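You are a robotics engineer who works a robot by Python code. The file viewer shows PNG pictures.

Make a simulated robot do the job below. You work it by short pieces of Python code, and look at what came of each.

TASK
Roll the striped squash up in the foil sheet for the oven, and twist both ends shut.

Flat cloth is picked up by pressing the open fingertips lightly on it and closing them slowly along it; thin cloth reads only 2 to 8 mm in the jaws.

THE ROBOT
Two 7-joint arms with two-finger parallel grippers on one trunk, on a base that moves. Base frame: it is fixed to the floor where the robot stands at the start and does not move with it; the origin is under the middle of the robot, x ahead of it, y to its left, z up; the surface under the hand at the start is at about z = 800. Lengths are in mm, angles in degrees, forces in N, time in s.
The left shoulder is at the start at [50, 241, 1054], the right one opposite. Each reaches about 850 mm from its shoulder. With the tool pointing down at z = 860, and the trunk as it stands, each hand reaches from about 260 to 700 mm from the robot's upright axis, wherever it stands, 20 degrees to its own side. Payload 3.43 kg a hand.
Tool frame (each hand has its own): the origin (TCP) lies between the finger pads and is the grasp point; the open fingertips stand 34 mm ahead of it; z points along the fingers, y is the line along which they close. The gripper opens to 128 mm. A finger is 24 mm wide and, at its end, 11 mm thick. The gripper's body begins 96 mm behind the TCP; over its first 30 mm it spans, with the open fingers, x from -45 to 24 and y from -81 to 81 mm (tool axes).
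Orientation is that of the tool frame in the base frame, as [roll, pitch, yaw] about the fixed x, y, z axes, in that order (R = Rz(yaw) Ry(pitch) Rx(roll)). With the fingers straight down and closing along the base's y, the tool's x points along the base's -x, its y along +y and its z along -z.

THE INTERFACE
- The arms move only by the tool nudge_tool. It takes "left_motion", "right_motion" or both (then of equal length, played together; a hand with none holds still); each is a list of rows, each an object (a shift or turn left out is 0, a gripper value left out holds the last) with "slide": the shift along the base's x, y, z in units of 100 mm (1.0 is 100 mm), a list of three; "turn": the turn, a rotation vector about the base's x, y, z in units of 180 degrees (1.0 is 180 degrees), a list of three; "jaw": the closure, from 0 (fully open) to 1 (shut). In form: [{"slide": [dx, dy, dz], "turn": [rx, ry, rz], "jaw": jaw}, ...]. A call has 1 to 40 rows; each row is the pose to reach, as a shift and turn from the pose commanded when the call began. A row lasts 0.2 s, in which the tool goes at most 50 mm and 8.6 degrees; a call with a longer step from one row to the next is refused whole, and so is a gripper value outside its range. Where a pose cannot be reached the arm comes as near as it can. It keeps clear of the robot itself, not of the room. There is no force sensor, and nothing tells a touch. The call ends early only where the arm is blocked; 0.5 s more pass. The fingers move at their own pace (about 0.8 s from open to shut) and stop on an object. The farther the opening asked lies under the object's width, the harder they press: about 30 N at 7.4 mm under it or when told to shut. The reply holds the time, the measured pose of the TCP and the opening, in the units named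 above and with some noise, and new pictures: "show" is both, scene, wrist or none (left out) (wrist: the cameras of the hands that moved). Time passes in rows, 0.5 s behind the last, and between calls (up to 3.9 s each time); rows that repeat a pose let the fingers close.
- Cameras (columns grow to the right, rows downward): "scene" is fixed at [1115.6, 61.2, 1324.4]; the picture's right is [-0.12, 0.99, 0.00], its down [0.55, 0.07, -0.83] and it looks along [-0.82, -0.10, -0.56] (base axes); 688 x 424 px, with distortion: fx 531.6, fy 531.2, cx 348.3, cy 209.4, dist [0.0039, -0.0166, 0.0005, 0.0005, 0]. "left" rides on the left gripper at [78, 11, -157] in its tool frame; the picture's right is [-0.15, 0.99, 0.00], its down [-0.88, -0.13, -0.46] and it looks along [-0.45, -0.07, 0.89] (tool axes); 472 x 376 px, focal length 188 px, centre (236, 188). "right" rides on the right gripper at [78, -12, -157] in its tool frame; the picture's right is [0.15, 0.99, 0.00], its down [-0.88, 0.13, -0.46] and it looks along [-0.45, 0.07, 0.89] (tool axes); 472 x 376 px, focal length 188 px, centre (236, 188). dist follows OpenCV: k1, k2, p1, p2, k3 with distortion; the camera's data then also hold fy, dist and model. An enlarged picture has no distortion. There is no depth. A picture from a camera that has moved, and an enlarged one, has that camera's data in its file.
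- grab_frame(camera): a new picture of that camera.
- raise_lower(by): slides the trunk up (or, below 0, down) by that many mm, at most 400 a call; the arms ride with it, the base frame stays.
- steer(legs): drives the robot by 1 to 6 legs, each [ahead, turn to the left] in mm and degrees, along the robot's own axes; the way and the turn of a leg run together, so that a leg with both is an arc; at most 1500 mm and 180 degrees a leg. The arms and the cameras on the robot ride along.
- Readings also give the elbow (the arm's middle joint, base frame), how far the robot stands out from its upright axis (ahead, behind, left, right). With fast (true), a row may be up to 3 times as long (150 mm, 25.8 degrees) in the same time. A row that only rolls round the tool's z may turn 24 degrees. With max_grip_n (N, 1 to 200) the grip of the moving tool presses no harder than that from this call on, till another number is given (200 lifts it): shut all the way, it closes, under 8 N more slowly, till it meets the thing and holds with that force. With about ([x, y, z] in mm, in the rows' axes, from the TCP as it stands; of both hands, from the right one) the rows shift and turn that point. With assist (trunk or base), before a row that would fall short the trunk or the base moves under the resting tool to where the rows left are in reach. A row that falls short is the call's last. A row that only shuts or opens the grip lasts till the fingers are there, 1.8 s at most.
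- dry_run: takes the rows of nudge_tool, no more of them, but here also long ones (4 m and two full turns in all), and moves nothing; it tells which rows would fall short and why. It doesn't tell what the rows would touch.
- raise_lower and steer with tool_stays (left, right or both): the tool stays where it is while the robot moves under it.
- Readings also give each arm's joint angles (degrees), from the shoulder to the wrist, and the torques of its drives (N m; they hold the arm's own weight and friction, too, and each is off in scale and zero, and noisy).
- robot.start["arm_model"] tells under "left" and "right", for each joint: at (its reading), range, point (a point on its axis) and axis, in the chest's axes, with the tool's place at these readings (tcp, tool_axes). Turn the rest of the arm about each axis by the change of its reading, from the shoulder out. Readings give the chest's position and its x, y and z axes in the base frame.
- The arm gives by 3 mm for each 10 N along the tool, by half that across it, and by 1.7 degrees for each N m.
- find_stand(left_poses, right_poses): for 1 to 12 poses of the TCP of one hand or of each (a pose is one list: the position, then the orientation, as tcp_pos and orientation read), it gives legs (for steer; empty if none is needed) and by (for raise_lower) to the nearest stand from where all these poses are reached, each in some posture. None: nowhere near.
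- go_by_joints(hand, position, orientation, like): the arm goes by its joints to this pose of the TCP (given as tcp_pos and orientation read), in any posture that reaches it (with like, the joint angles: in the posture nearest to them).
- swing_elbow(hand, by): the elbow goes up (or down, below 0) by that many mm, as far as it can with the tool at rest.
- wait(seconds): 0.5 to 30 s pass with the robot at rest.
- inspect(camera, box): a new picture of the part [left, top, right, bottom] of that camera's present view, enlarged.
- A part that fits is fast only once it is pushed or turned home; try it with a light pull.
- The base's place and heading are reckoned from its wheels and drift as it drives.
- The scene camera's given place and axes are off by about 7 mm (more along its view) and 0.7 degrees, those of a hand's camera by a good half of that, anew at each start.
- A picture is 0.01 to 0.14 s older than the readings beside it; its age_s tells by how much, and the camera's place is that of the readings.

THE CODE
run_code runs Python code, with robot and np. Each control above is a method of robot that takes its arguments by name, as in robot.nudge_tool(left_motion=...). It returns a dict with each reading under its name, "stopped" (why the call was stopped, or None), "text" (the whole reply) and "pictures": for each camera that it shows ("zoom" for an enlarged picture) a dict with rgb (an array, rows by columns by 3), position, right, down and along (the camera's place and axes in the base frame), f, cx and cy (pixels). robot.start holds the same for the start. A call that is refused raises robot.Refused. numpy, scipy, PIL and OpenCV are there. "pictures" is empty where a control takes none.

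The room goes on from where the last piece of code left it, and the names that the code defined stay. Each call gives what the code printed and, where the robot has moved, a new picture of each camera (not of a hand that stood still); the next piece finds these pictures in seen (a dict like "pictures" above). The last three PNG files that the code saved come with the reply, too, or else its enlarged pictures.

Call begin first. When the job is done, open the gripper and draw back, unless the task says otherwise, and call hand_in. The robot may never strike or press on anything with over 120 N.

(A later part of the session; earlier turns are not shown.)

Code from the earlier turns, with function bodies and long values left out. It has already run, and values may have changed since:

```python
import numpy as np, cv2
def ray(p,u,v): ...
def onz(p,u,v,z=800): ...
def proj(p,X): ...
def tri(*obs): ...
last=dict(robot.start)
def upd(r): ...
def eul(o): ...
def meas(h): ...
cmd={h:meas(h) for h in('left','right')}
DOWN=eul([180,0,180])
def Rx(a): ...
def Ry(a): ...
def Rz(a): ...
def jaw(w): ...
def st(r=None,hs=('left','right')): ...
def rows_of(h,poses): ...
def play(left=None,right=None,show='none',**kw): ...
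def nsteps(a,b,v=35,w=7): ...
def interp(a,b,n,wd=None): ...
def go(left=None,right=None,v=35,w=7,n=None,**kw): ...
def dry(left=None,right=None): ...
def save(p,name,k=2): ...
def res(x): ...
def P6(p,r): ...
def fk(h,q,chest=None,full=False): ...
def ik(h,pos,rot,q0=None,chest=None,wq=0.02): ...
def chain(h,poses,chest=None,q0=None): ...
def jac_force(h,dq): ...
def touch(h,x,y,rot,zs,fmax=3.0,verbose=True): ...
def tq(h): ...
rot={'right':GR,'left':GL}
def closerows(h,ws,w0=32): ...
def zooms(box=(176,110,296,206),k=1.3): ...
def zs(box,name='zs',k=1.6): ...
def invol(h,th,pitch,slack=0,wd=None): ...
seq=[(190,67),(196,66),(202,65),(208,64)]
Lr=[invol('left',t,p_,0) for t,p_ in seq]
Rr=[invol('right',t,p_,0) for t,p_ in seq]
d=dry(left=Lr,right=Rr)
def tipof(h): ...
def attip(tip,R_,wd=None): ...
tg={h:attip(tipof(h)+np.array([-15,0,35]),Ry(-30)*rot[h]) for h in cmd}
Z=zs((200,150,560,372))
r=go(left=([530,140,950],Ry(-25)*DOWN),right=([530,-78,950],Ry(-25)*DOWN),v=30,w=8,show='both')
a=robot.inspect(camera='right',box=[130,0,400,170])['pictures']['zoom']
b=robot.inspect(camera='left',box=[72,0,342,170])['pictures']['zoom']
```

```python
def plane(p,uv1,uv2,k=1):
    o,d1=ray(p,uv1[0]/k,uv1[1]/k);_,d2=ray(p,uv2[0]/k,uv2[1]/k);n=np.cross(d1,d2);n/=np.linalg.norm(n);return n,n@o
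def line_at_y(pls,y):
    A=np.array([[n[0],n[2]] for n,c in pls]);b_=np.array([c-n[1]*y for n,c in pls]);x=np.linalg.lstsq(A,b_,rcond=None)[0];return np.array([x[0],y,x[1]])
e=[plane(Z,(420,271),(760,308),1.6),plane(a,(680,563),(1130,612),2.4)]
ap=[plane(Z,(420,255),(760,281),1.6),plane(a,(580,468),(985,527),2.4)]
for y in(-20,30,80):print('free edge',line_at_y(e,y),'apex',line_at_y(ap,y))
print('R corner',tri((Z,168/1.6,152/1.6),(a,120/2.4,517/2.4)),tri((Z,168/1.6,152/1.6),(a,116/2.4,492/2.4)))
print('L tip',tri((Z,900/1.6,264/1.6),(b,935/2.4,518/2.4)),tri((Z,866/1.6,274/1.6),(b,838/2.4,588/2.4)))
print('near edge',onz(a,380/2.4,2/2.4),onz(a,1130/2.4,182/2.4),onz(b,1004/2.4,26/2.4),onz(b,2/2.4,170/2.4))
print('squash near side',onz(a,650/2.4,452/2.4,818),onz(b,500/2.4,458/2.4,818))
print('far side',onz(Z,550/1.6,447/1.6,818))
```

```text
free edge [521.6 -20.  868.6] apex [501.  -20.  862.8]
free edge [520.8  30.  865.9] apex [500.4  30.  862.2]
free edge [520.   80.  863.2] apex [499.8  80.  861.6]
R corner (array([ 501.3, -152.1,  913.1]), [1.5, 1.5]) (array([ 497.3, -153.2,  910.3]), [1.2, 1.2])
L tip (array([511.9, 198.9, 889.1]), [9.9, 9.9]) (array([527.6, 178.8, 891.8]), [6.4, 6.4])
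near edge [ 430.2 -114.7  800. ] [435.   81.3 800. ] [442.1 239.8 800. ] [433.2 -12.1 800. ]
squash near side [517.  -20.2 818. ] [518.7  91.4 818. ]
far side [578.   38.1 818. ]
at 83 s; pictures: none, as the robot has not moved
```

```python
YL,YR=131.,-69.
RW=Ry(-10)*Rz(-1)*DOWN
# centre of tip such that finger box (24 wide) keeps distance Rw from centre C
def wipe_tip(C,phi,pitch,Rw):
    d=np.array([np.sin(np.radians(pitch)),-np.cos(np.radians(pitch))]);n=np.array([-d[1],d[0]])
    u=np.array([-np.sin(np.radians(phi)),np.cos(np.radians(phi))])
    for rr in np.arange(Rw,Rw+40,0.05):
        v=-rr*u;a_=max(v@d,0);b_=max(abs(v@n)-12,0)
        if np.hypot(a_,b_)>=Rw:break
    return np.array(C)+rr*u
r=go(left=attip([547,YL,900],RW),right=attip([545,YR,900],RW),v=12,w=4)
r=go(left=attip([547,YL,880],RW),right=attip([545,YR,880],RW),v=7,w=4);st(r)
T0={h:tq(h) for h in cmd};zt={'left':880,'right':880};done={h:False for h in cmd}
for z in[877,875,873.5,872,871,870]:
    for h in zt:
        if not done[h]:zt[h]=z
    r=go(left=attip([547,YL,zt['left']],RW),right=attip([545,YR,zt['right']],RW))
    for h in zt:
        F=jac_force(h,tq(h)-T0[h]);m=meas(h);print(z,h,m[0]+34*m[1].apply([0,0,1]),F)
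        if -F[2]>1.8:done[h]=True
    if all(done.values()):break
Z=zs((200,150,560,372))
```

```text
left t 85.1 [543.8, 132.2, 910.4] [180.0, 10.0, 179.3] w 128.1 err [ 2.7  1.2 -3.1] 
   q [117.5, 27.1, -112.3, 88.6, -73.6, 76.6, -124.4] tq [15.73, -0.59, 6.22, -1.84, -0.11, -0.13, -0.08]
right t 85.1 [538.6, -67.1, 913.3] [179.5, 10.2, 179.2] w 127.7 err [-0.5  1.9 -0.2] 
   q [113.3, 19.1, -105.7, 84.5, -76.2, 79.8, -116.5] tq [13.28, -0.47, 6.32, -1.58, -0.21, -0.17, 0.01]
877 left [547.7 131.8 873.8] [ 0.7  0.8 -0.8]
877 right [544.  -67.1 876.3] [-0.1 -0.1  0.3]
875 left [548.3 132.7 872.3] [ 1.4 -0.1 -1.5]
875 right [544.5 -66.4 875.4] [-0.1  0.1 -0.4]
873.5 left [548.4 133.1 872.2] [ 0.4  0.4 -1. ]
873.5 right [545.  -66.6 873.5] [ 0.   0.5 -0.3]
872 left [548.2 132.1 870. ] [ 1.  -0.  -1.8]
872 right [545.  -66.2 872.2] [ 0.4  1.  -1.1]
871 left [548.2 132.1 869.7] [ 1.1 -0.1 -1.3]
871 right [544.6 -66.9 871.5] [-0.1  0.8 -0.5]
870 left [548.2 132.1 869.8] [ 0.6 -0.2 -1.1]
870 right [544.6 -66.7 869.5] [-0.   0.5 -0.5]
at 88 s; pictures: scene, right, left, zs.png
```

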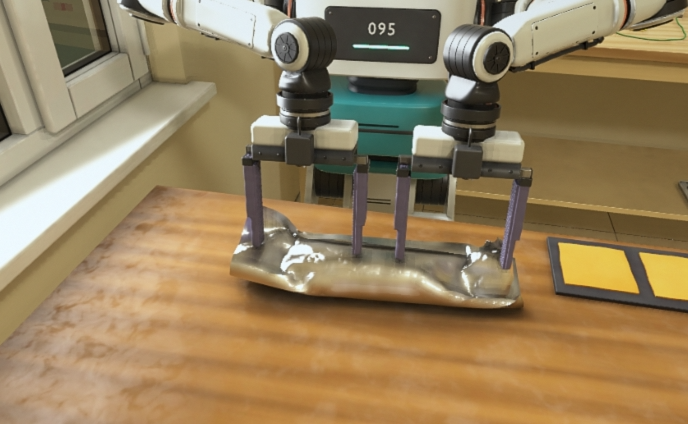

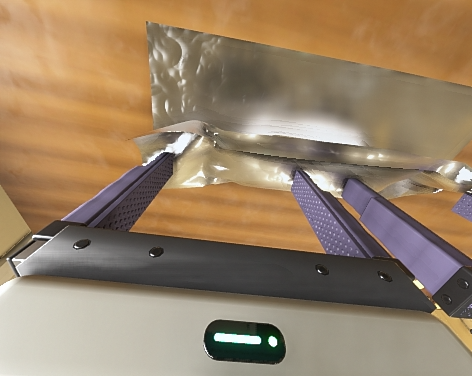

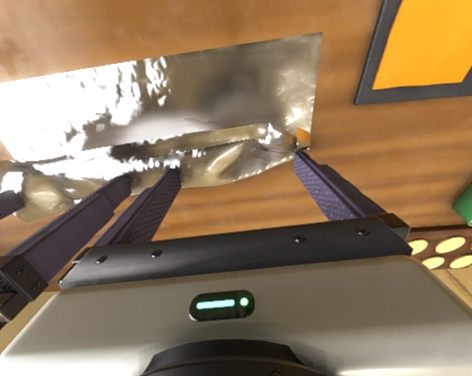

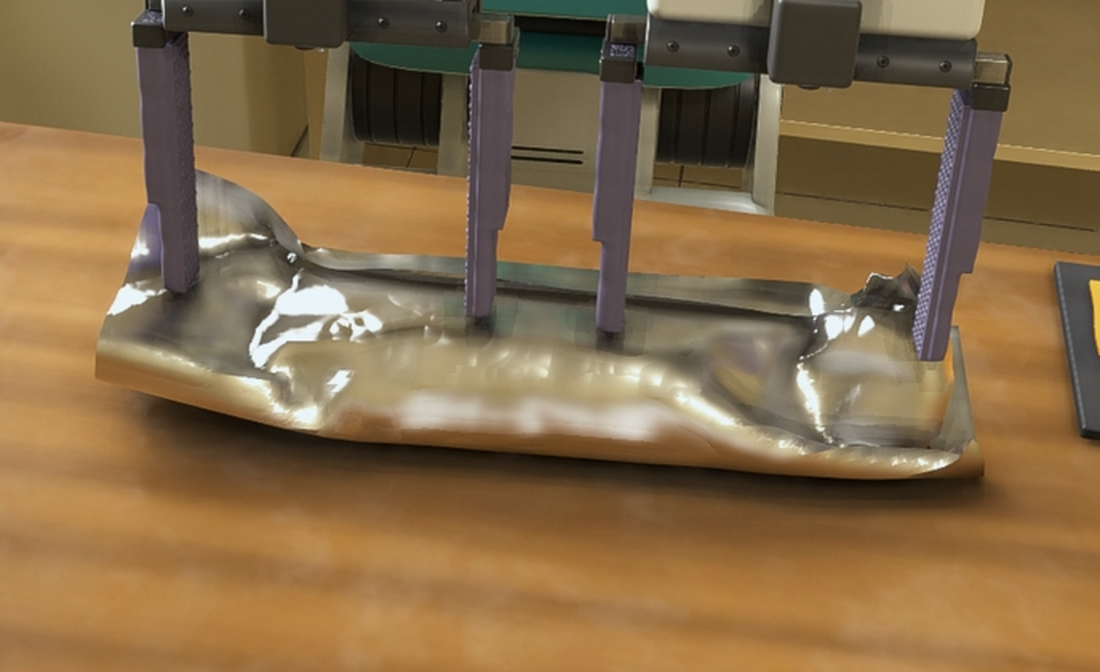

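```python
YL=122.
r=go(left=attip([546,YL,877],RW,110),right=attip([545,YR,873],RW),n=2)
T0={h:tq(h) for h in cmd};zt={'left':877,'right':873};done={h:False for h in cmd}
for z in[871,869,868,867,866,865]:
    for h in zt:
        if not done[h]:zt[h]=z
    r=go(left=attip([546,YL,zt['left']],RW),right=attip([545,YR,zt['right']],RW))
    for h in zt:
        F=jac_force(h,tq(h)-T0[h]);m=meas(h);print(z,h,m[0]+34*m[1].apply([0,0,1]),F)
        if -F[2]>2.2:done[h]=True
    if all(done.values()):break
Z=zs((200,150,560,372))
```

```text
871 left [547.3 123.1 869.3] [ 0.3 -0.  -0.1]
871 right [545.2 -67.1 870.3] [-0.  -0.8  0.1]
869 left [546.9 122.5 865.8] [ 0.9  0.4 -1.2]
869 right [543.9 -66.5 869.1] [-0.2 -0.8  0.1]
868 left [545.4 122.3 867.7] [-0.   0.8 -2.2]
868 right [545.1 -68.3 868.2] [-0.2 -0.6 -0.1]
867 left [545.7 122.  867.5] [ 0.9  0.  -4. ]
867 right [544.6 -66.9 866.6] [-0.2 -0.8 -0.3]
866 left [545.7 122.  867.4] [ 1.7  0.3 -4.3]
866 right [544.5 -66.9 866.1] [-0.7 -0.8 -0.8]
865 left [545.5 122.  867.4] [ 1.1 -0.2 -4.4]
865 right [544.1 -67.8 866.2] [-0.4 -0.6 -1.9]
at 93 s; pictures: scene, right, left, zs.png
```

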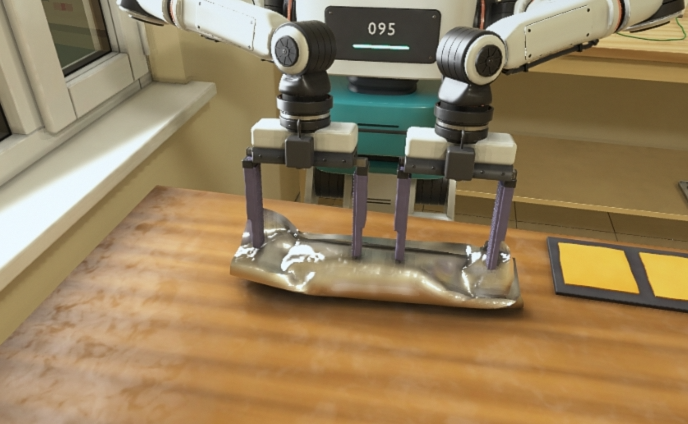

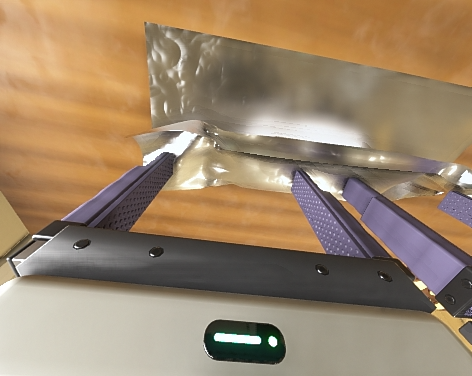

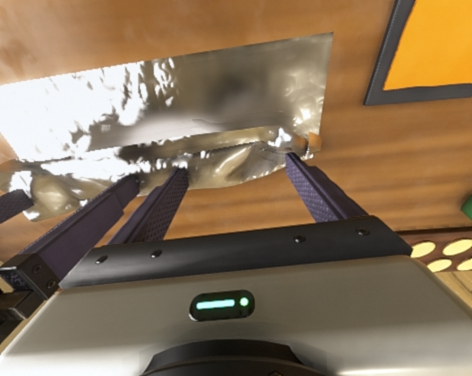

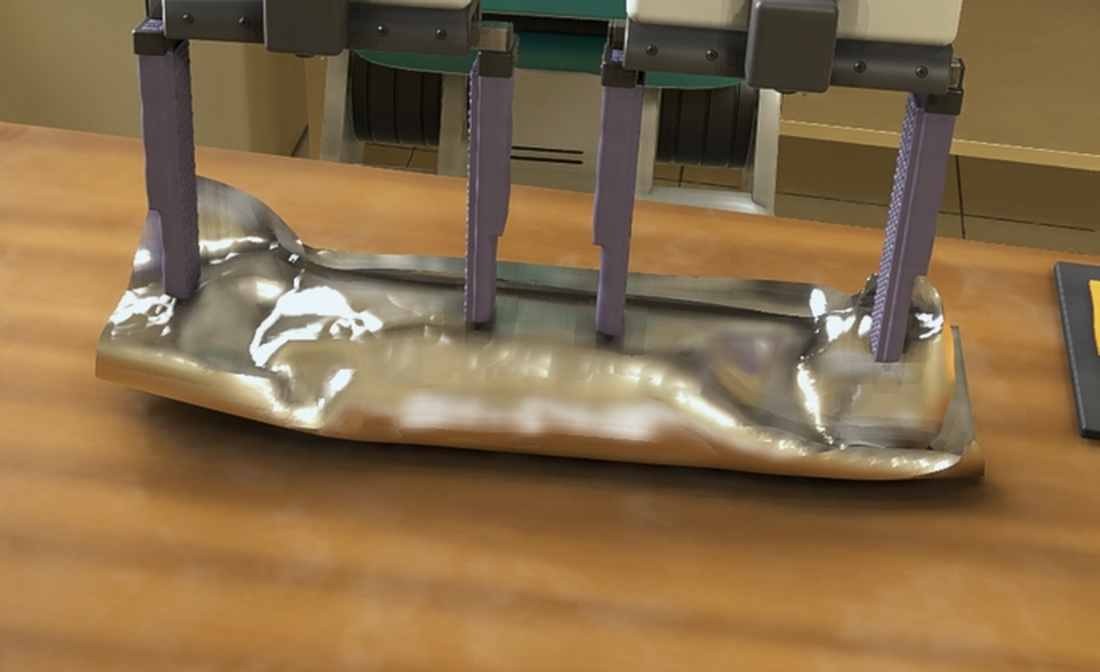

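```python
CW=(546.5,833.3)
def wpose(h,phi,pitch,Rw):
    t=wipe_tip(CW,phi,pitch,Rw)
    return attip([t[0]+(0 if h=='left' else -0.3),YL if h=='left' else YR,t[1]+(1.2 if h=='left' else 0)],Ry(-pitch)*Rz(-1)*DOWN)
seq=[(2,12),(4,18),(7,24),(11,30),(16,36),(22,42),(28,47),(34,50),(40,50),(46,50),(52,50)]
full=seq+[(p_,50) for p_ in range(58,121,6)]
Lr=[wpose('left',a_,b_,35.3) for a_,b_ in full];Rr=[wpose('right',a_,b_,35.3) for a_,b_ in full]
print([np.round(x[0]+34*x[1].apply([0,0,1]),1)[[0,2]].tolist() for x in Rr])
d=dry(left=Lr,right=Rr)
if 'every row is in reach' in d['text']:
    r=play(left=Lr[:11],right=Rr[:11],show='both');st(r)
    Z=zs((200,150,560,372));zooms((100,70,372,230))
```

```text
[[544.9, 869.1], [543.7, 869.6], [541.7, 870.0], [539.1, 870.0], [535.8, 869.4], [532.1, 868.2], [528.7, 866.3], [525.6, 863.8], [523.2, 860.8], [520.7, 857.9], [518.3, 855.1], [516.0, 852.2], [513.5, 849.3], [510.9, 846.2], [508.5, 842.7], [506.4, 838.9], [504.8, 834.7], [503.7, 830.3], [503.2, 825.7], [503.3, 821.0], [504.1, 816.3], [505.5, 811.6]]
every row is in reach
left t 95.6 [494.7, 122.7, 875.8] [179.4, 50.1, 178.7] w 109.8 err [ 2.1  0.7 -2.3] 
   q [119.4, 30.5, -125.3, 132.9, -136.3, 72.2, -65.2] tq [12.0, -0.96, 5.04, -0.96, -0.6, 0.25, -0.12]
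right t 95.6 [492.0, -67.6, 876.2] [178.4, 50.4, 178.5] w 127.7 err [-0.3  1.4 -0.7] 
   q [116.6, 19.7, -120.2, 127.8, -132.3, 76.8, -59.5] tq [10.14, -1.32, 5.14, -0.59, -0.82, 0.43, 0.05]
at 96 s; pictures: scene, right, left, zs.png, zz.png
```

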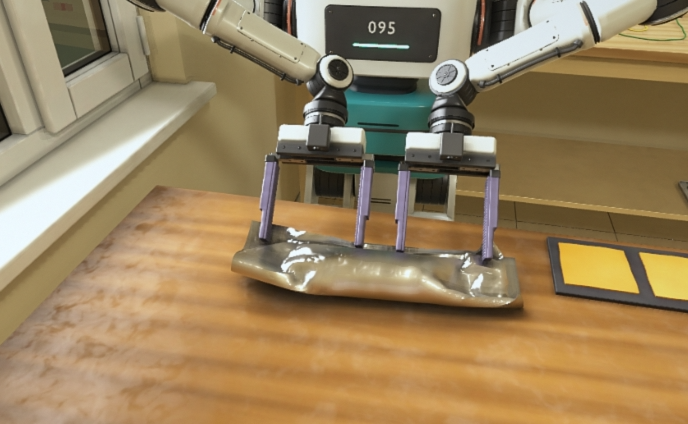

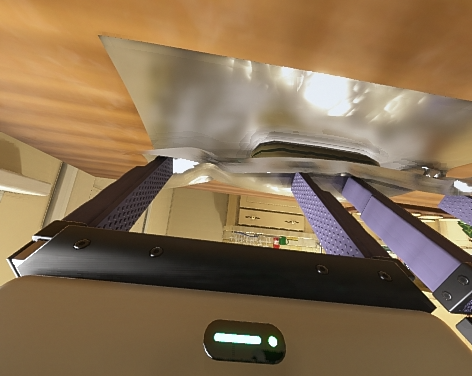

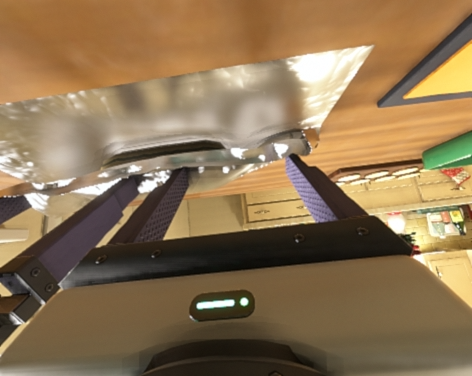

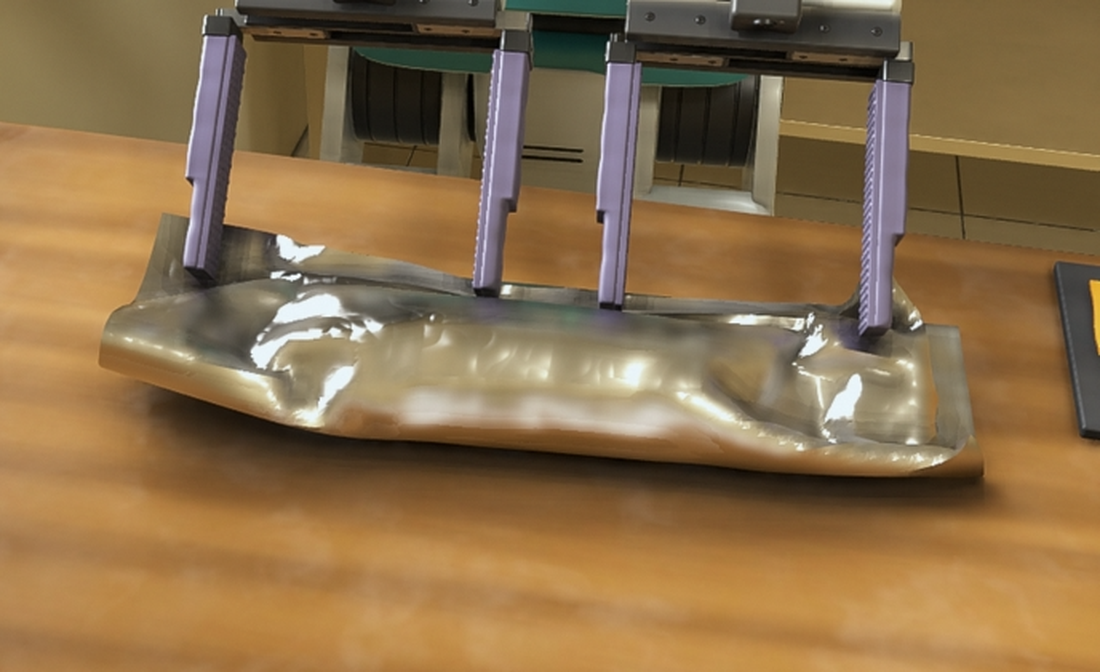

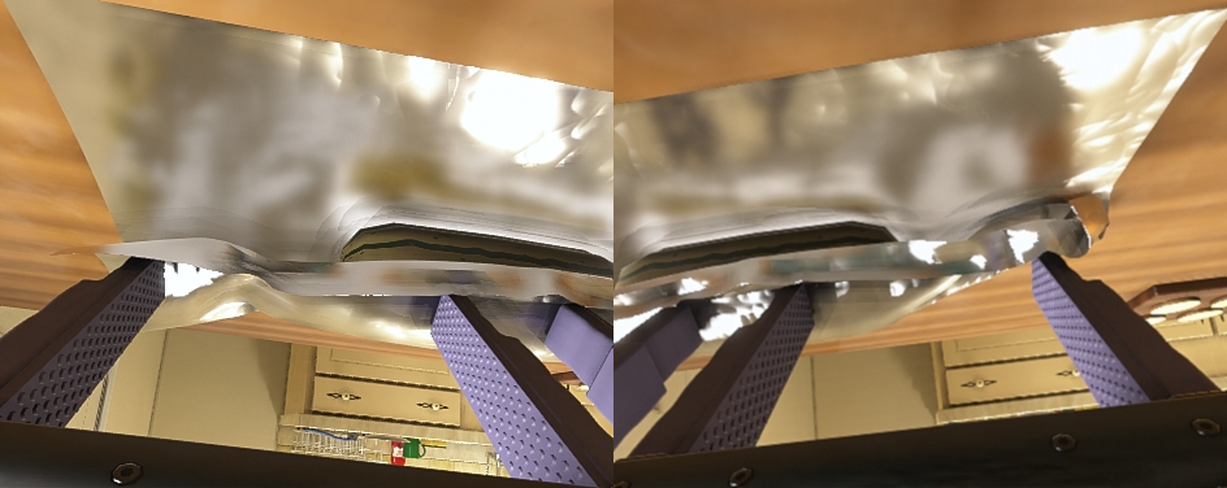

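```python
r=play(left=Lr[11:16],right=Rr[11:16],show='both');st(r)
Z=zs((200,150,560,372));zooms((100,70,372,230))
```

```text
left t 97.3 [482.3, 123.1, 859.9] [179.6, 49.8, 178.8] w 109.8 err [ 1.7  1.1 -2. ] 
   q [117.0, 29.7, -126.3, 134.7, -139.7, 74.5, -62.0] tq [11.87, -0.11, 5.29, -0.39, -0.67, 0.23, -0.05]
right t 97.3 [479.6, -67.8, 860.0] [178.4, 50.4, 178.5] w 127.7 err [-0.7  1.2 -0.7] 
   q [114.6, 18.5, -121.3, 129.5, -134.9, 78.8, -56.3] tq [10.06, -1.33, 4.91, -0.71, -0.74, 0.29, -0.04]
at 97 s; pictures: scene, right, left, zs.png, zz.png
```

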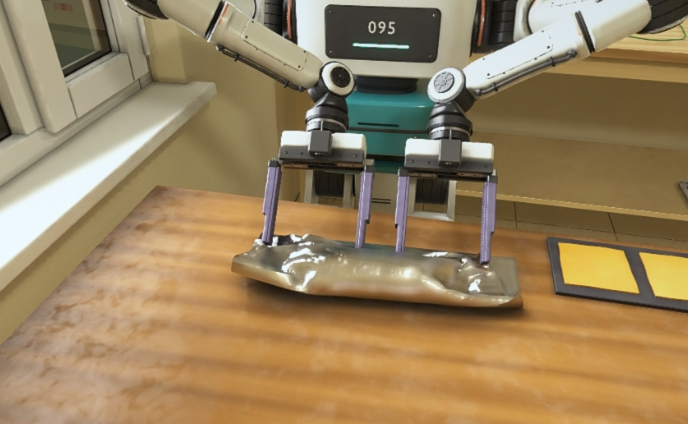

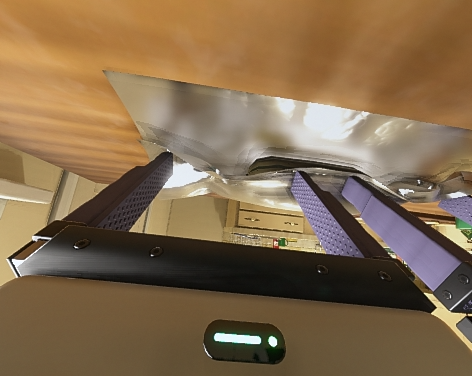

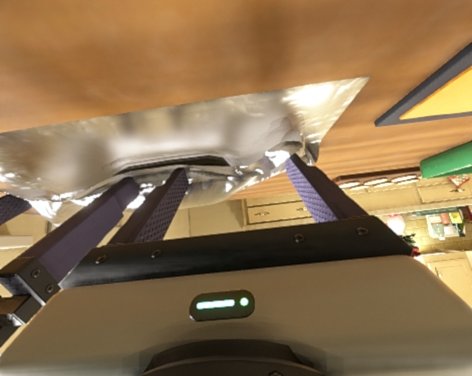

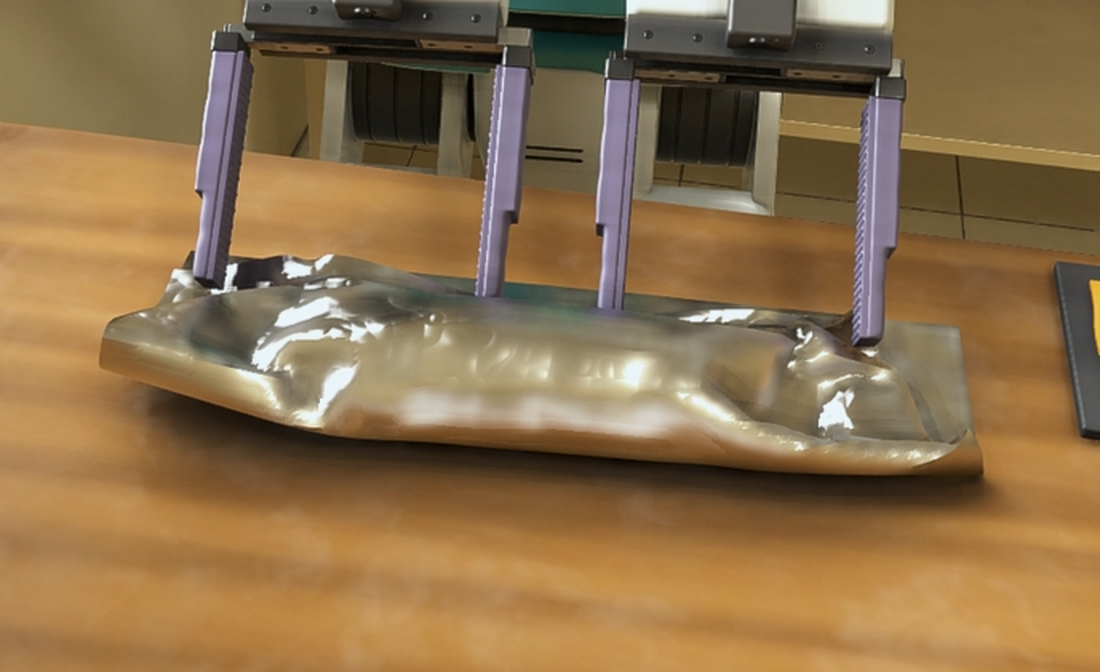

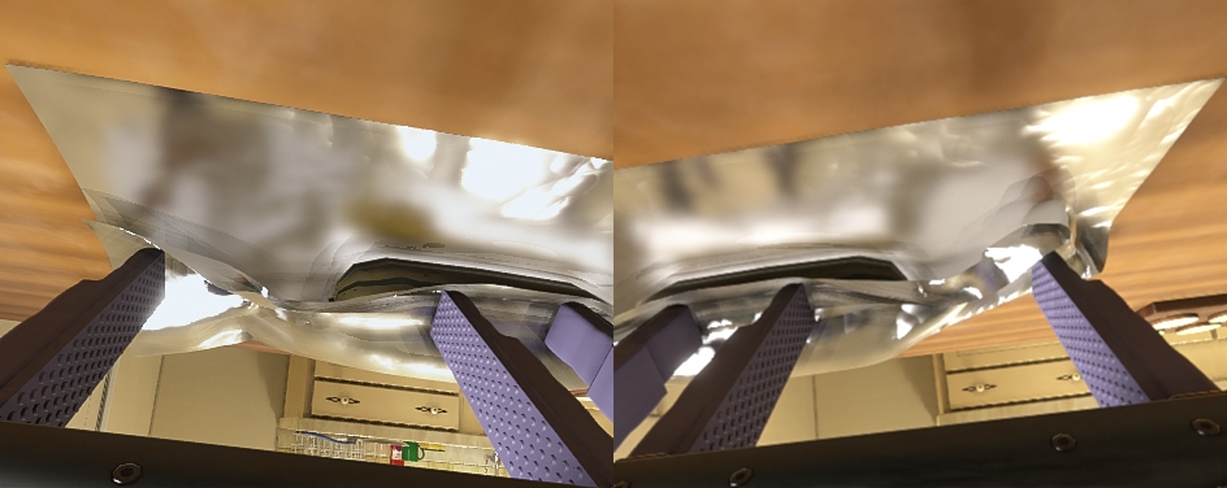

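```python
r=play(left=Lr[16:21],right=Rr[16:21]);st(r)
zooms((100,70,372,230));import shutil;shutil.copy('zz.png','zz0.png')
tg={h:attip(tipof(h)+np.array([-14,0,8]),cmd[h][1]) for h in cmd}
r=go(left=tg['left'],right=tg['right'],v=8)
r=go(left=attip([530,YL,900],Ry(-48)*Rz(-1)*DOWN),right=attip([530,YR,900],Ry(-48)*Rz(-1)*DOWN),n=1,v=1000) if False else None
r=go(left=attip([490,YL,880],Ry(-42)*Rz(-1)*DOWN),right=attip([490,YR,880],Ry(-42)*Rz(-1)*DOWN),v=20,show='both');st(r)
Z=zs((200,150,560,372));zooms((100,30,372,190))
```

```text
left t 99.3 [479.6, 123.4, 840.1] [179.6, 49.8, 178.8] w 109.8 err [1.3 1.4 0.8] 
   q [113.6, 28.7, -127.9, 134.3, -143.9, 75.6, -59.6] tq [12.34, -0.07, 5.06, -0.26, -0.65, 0.28, -0.11]
right t 99.3 [476.9, -67.9, 837.2] [178.4, 50.4, 178.5] w 127.7 err [-1.1  1.1 -0.9] 
   q [111.4, 17.2, -123.4, 129.1, -138.8, 79.6, -53.8] tq [10.63, -0.49, 5.08, -0.15, -0.68, 0.41, 0.01]
left t 101.5 [468.9, 121.2, 904.4] [179.5, 42.0, 178.7] w 109.8 err [ 1.7 -0.8 -0.9] 
   q [126.1, 33.1, -119.7, 133.2, -117.5, 70.0, -74.8] tq [10.73, -1.61, 4.67, -1.64, -0.8, 0.2, -0.04]
right t 101.5 [466.4, -66.8, 905.3] [178.7, 42.5, 178.7] w 127.7 err [-0.8  2.2  0. ] 
   q [122.2, 22.8, -114.0, 128.3, -115.7, 74.5, -68.0] tq [10.36, -1.4, 5.65, -1.18, -0.6, 0.26, 0.06]
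at 102 s; pictures: scene, right, left, zz0.png, zs.png, zz.png
```

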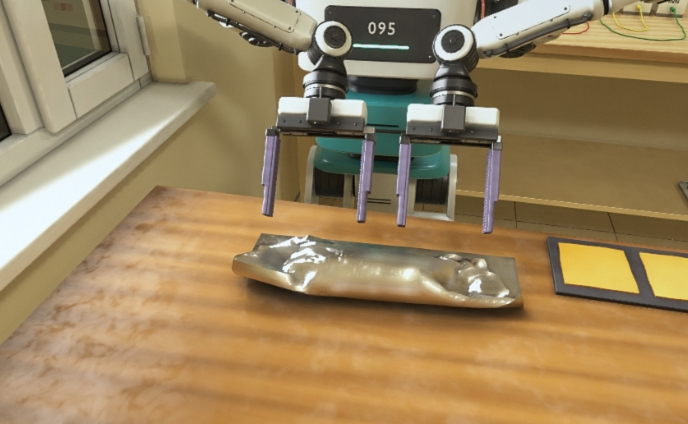

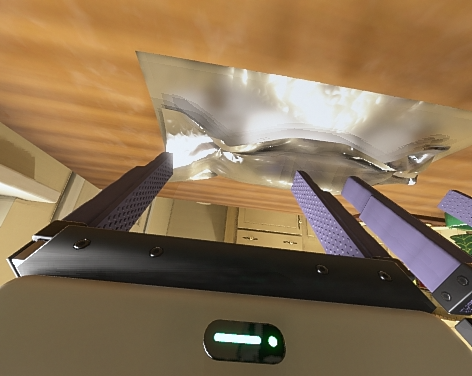

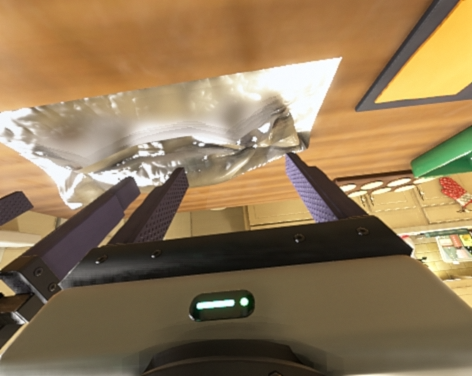

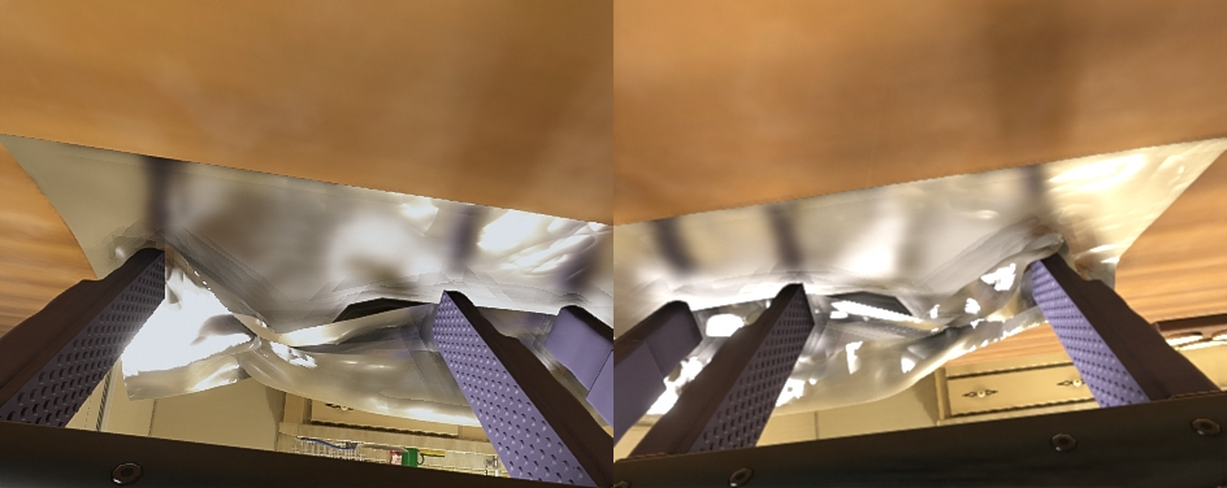

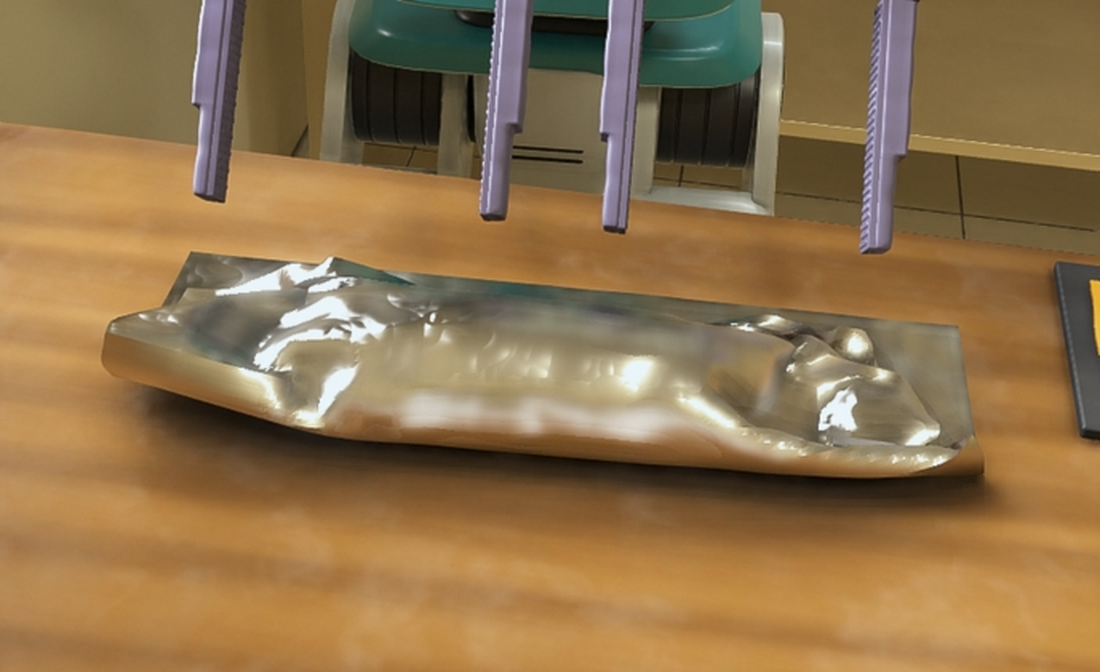

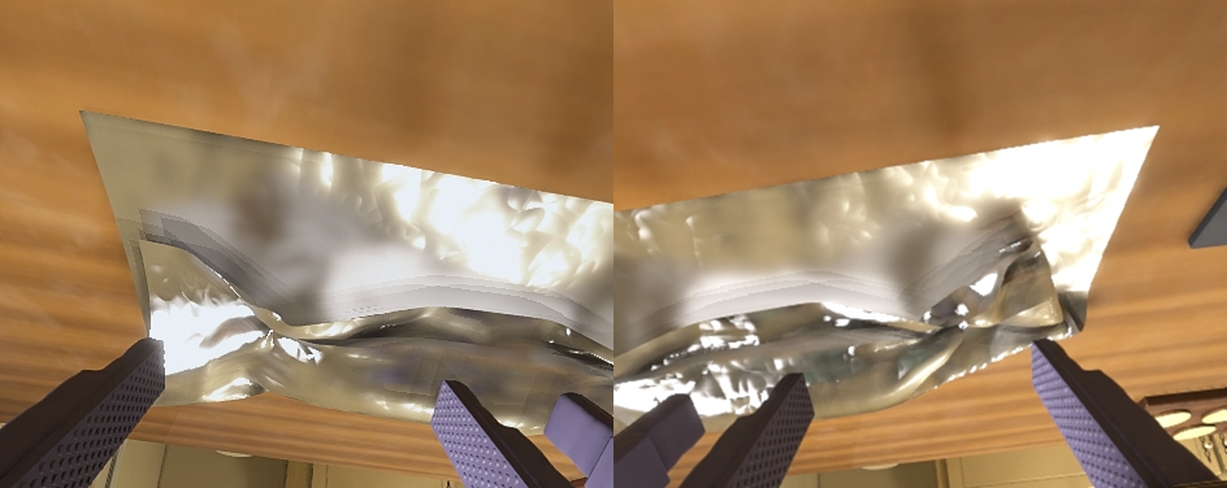

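```python
YL,YR=117.,-55.
r=go(left=attip([530,YL,900],Ry(-25)*Rz(-1)*DOWN,42),right=attip([530,YR,900],Ry(-25)*Rz(-1)*DOWN,42),v=15,w=5)
full=[(4,22),(7,26),(11,30),(16,36),(22,42),(28,47),(34,50),(40,50),(46,50),(52,50)]+[(p_,50) for p_ in range(58,113,6)]
Lr=[wpose('left',a_,b_,35.0) for a_,b_ in full];Rr=[wpose('right',a_,b_,35.0) for a_,b_ in full]
r=go(left=Lr[0],right=Rr[0],v=10)
d=dry(left=Lr,right=Rr)
if 'every row is in reach' in d['text']:
    r=play(left=Lr[1:],right=Rr[1:]);st(r)
    zooms((100,70,372,230));shutil.copy('zz.png','zz0.png')
    tg={h:attip(tipof(h)+np.array([-14,0,8]),cmd[h][1]) for h in cmd}
    r=go(left=tg['left'],right=tg['right'],v=8)
    r=go(left=attip([490,YL+10,880],Ry(-42)*Rz(-1)*DOWN,128),right=attip([490,YR-10,880],Ry(-42)*Rz(-1)*DOWN,128),v=20,show='both');st(r)
    Z=zs((200,150,560,372));zooms((100,30,372,190))
```

```text
every row is in reach
left t 108.9 [480.3, 117.0, 839.3] [179.4, 50.1, 178.7] w 41.9 err [ 1.7  0.  -0.1] 
   q [114.4, 26.7, -128.5, 133.8, -143.1, 75.3, -58.1] tq [11.85, -0.54, 4.6, -0.05, -0.77, 0.46, -0.02]
right t 108.9 [477.6, -52.3, 836.5] [178.6, 50.4, 178.7] w 41.6 err [-0.7  2.7 -1.7] 
   q [111.9, 14.0, -123.0, 127.2, -136.8, 79.5, -52.9] tq [10.54, -0.8, 5.03, -0.31, -0.68, 0.41, 0.03]
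left t 111.4 [468.6, 127.9, 903.9] [179.5, 42.1, 178.7] w 127.9 err [ 1.4  0.9 -1.4] 
   q [127.6, 33.8, -121.7, 133.8, -117.9, 68.5, -74.7] tq [11.39, -0.65, 5.34, -1.82, -0.75, 0.15, -0.07]
right t 111.4 [466.3, -63.8, 904.3] [178.8, 42.3, 179.0] w 128.2 err [-0.9  1.2 -1. ] 
   q [122.6, 21.8, -114.2, 127.7, -115.1, 74.0, -67.8] tq [10.11, -1.36, 5.2, -1.46, -0.75, 0.23, 0.06]
at 111 s; pictures: scene, right, left, zz0.png, zs.png, zz.png
```

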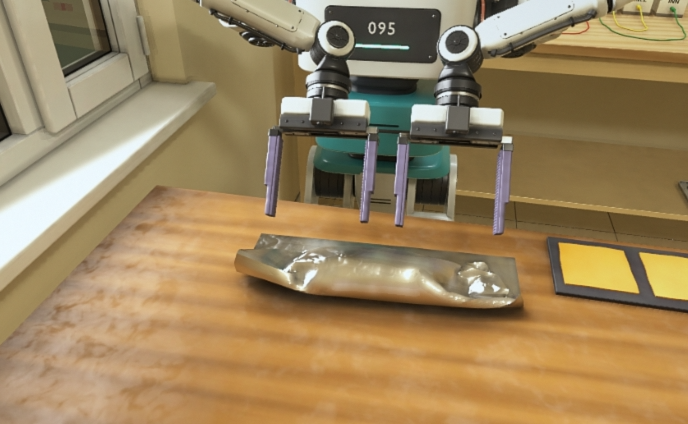

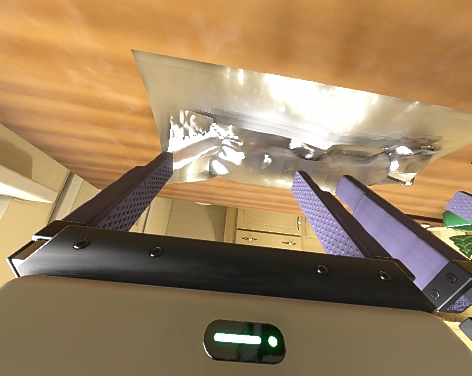

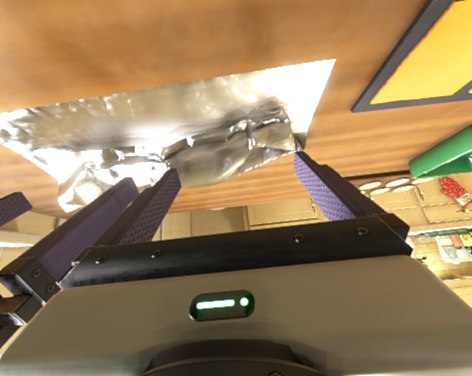

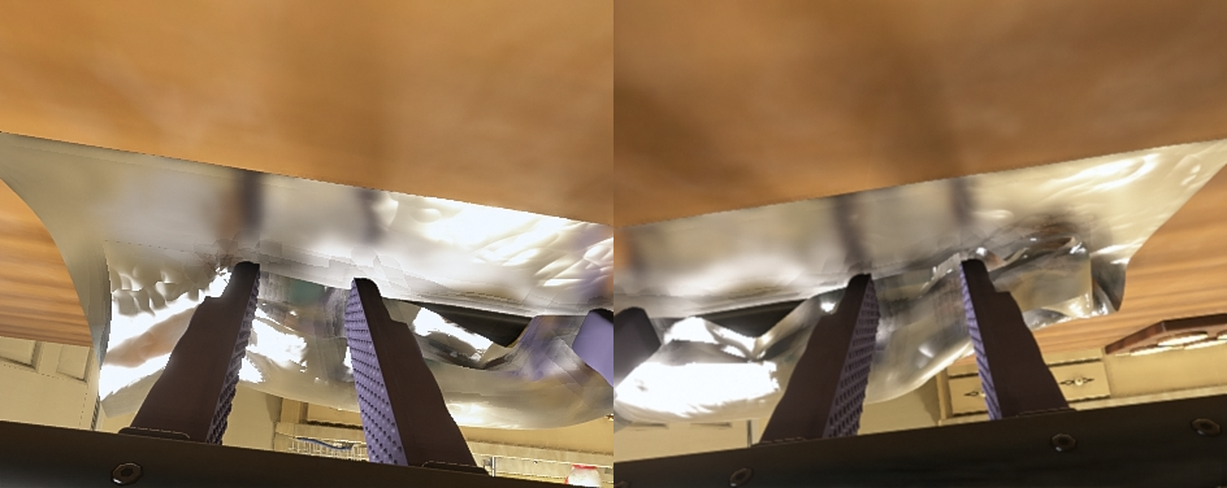

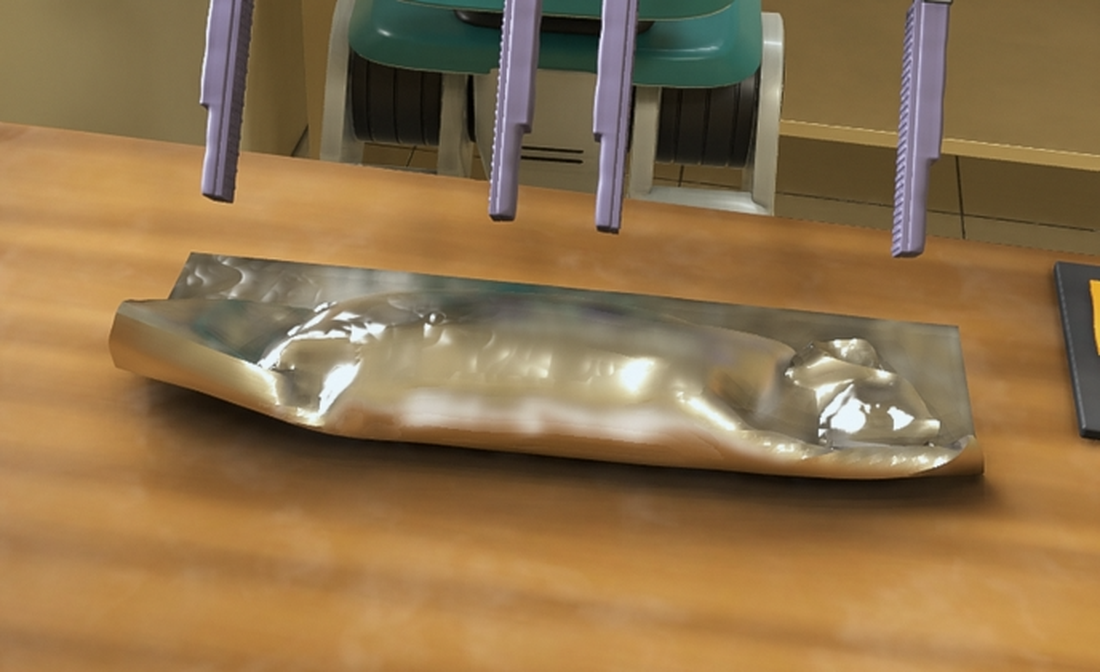

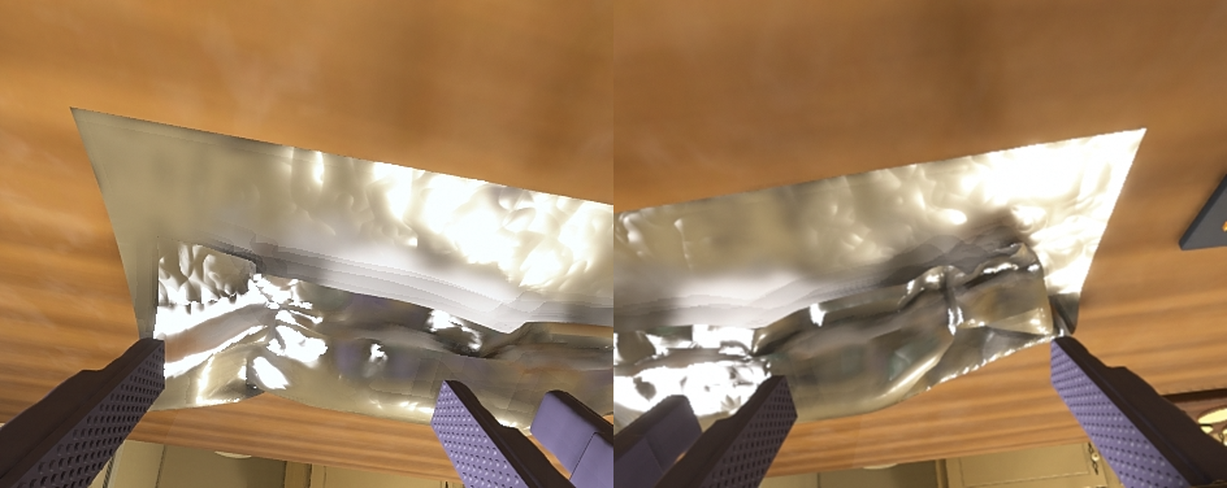

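```python
Ba,Bb=zooms((100,30,372,190))
r=go(left=attip([530,YL+20,900],Ry(-5)*DOWN),right=attip([530,YR-20,900],Ry(-5)*DOWN),v=20,w=7,show='both');st(r)
Ca=robot.inspect(camera='right',box=[120,40,400,210])['pictures']['zoom'];save(Ca,'zr',2.4)
Cb=robot.inspect(camera='left',box=[72,40,352,210])['pictures']['zoom'];save(Cb,'zl',2.4)
```

```text
left t 113.2 [528.6, 137.4, 933.8] [-179.7, 4.9, -179.9] w 127.9 err [ 1.6  0.4 -0.1] 
   q [119.8, 26.7, -112.6, 85.5, -66.7, 81.5, -127.3] tq [14.71, -1.22, 6.12, -2.56, 0.07, -0.05, -0.12]
right t 113.2 [525.6, -72.9, 934.6] [179.5, 5.2, -179.6] w 128.2 err [-1.4  2.1  0.7] 
   q [114.9, 19.0, -104.9, 81.5, -70.1, 84.6, -121.1] tq [13.66, -0.55, 5.83, -1.55, -0.21, -0.22, 0.07]
at 113 s; pictures: scene, right, left, zz.png, zr.png, zl.png
```

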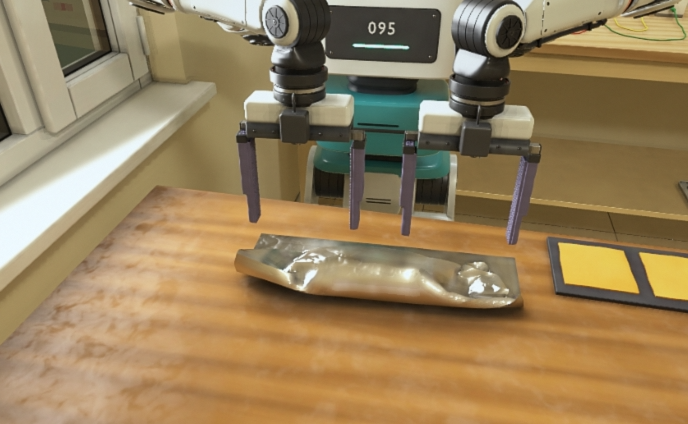

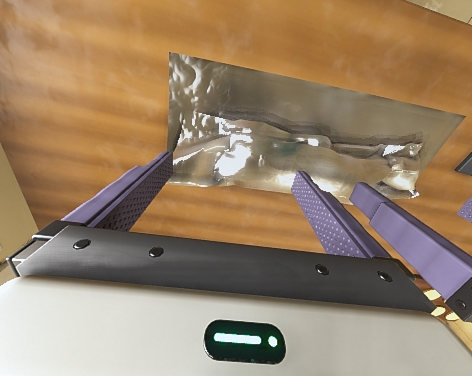

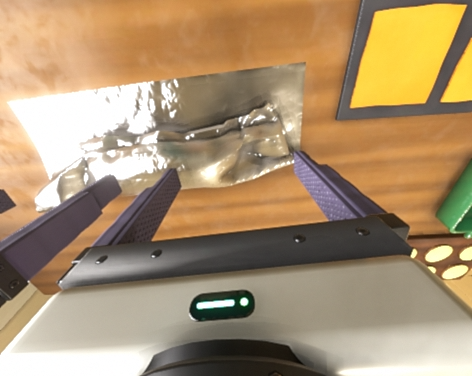

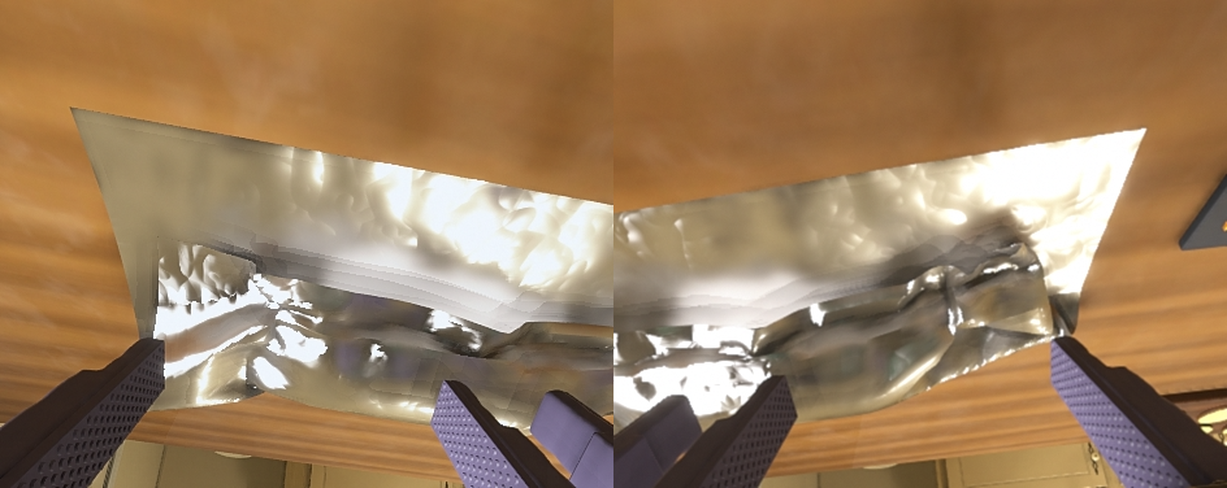

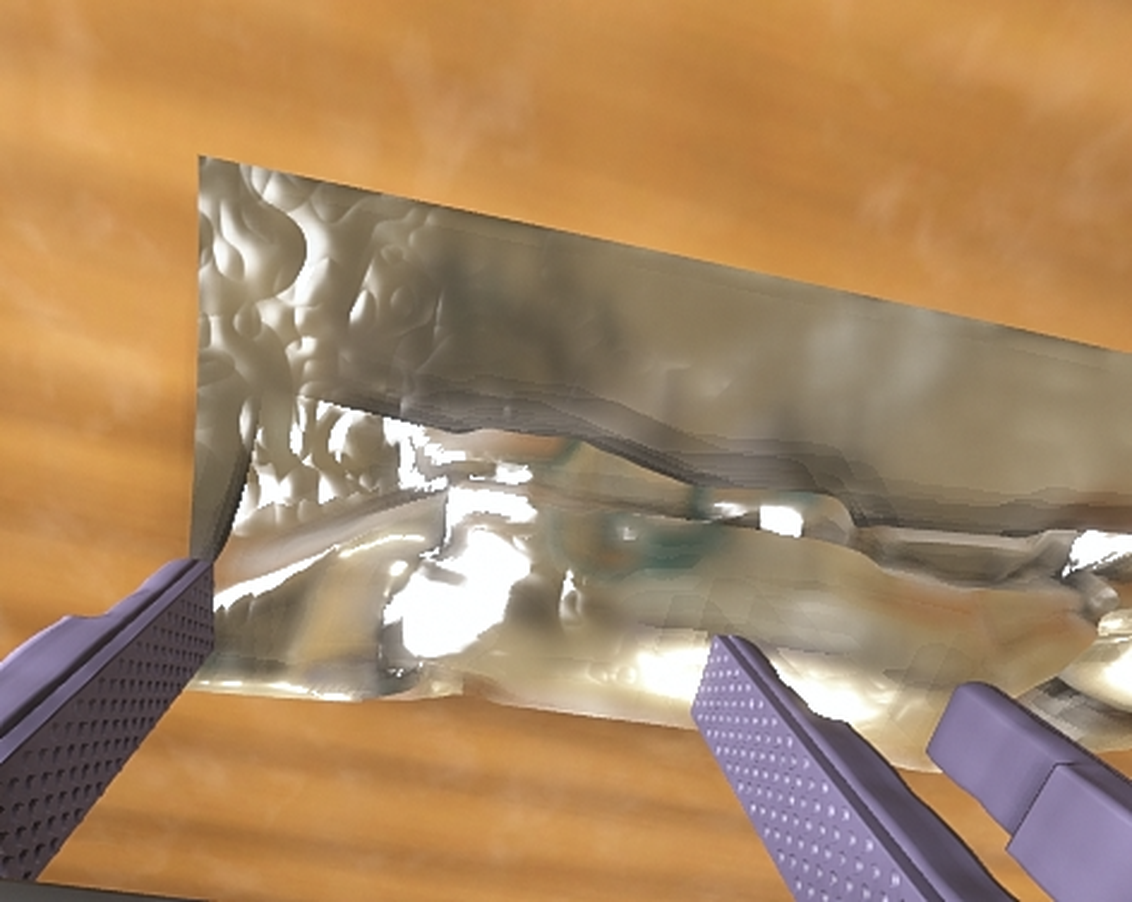

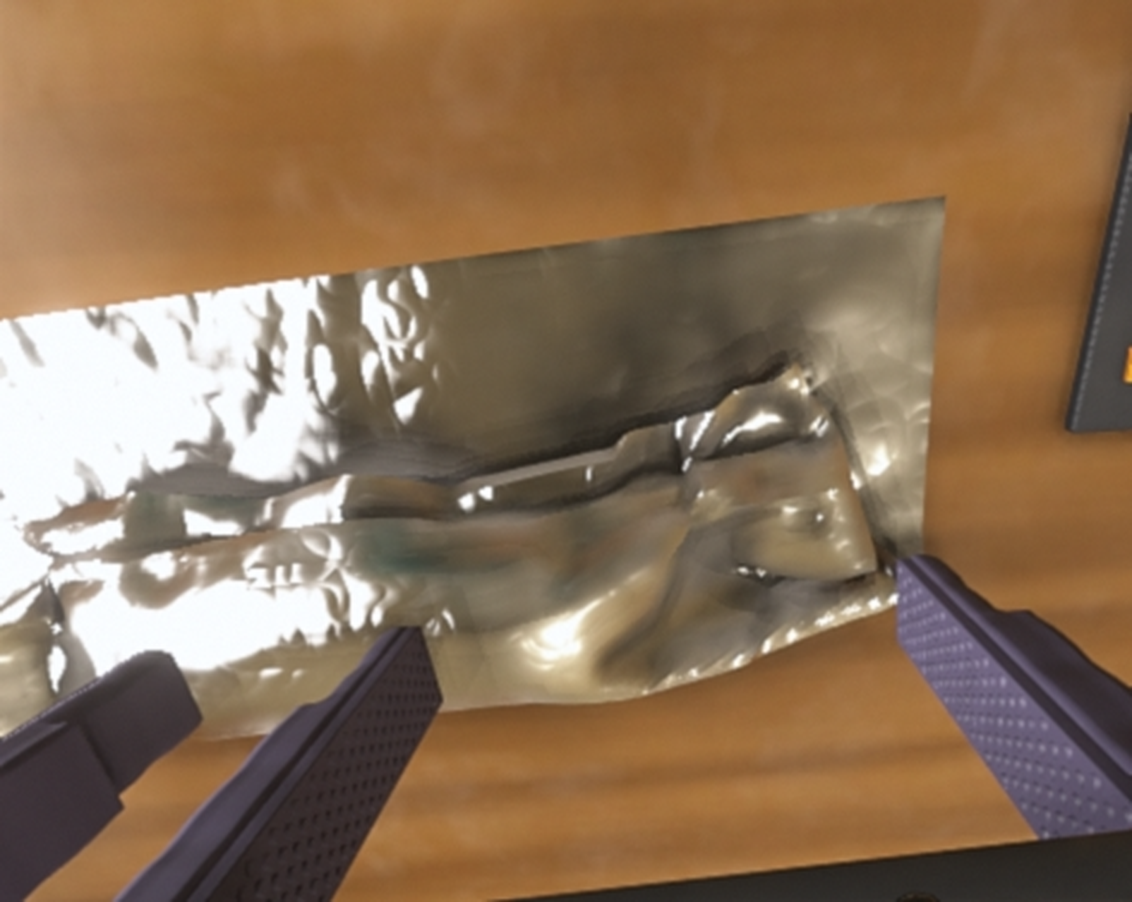

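```python
print('R corner',tri((Ba,160/1.3,238/1.3),(Ca,260/2.4,392/2.4)))
print('R pinch',tri((Ba,258/1.3,260/1.3),(Ca,450/2.4,431/2.4)))
print('kink',tri((Ba,510/1.3,333/1.3),(Ca,830/2.4,494/2.4)),tri((Bb,(757-613.6)/1.3,329/1.3),(Cb,342/2.4,476/2.4)))
print('L corner',tri((Bb,(1018-613.6)/1.3,245/1.3),(Cb,798/2.4,362/2.4)))
print('L pinch',tri((Bb,(935-613.6)/1.3,268/1.3),(Cb,625/2.4,433/2.4)))
for uv in[(565,438),(690,485),(860,527),(1030,535)]:print(onz(Ca,uv[0]/2.4,uv[1]/2.4,812))
print('corners',onz(Ca,199/2.4,155/2.4),onz(Cb,945/2.4,196/2.4))
```

```text
R corner (array([ 495.7, -150.4,  798.2]), [1.1, 1.1])
R pinch (array([496.2, -88.9, 804.3]), [5.4, 5.4])
kink (array([490.9,  44.9, 832.6]), [1.6, 1.6]) (array([491.8,  39.5, 829.6]), [2.7, 2.7])
L corner (array([481.5, 188.3, 812.7]), [1.7, 1.7])
L pinch (array([495.6, 136.5, 807. ]), [6.7, 6.7])
[491.5 -44.1 812. ]
[500.5   3.3 812. ]
[505.8  69.5 812. ]
[499.  132.4 812. ]
corners [ 430.  -169.7  800. ] [442.4 239.5 800. ]
at 113 s; pictures: none, as the robot has not moved
```

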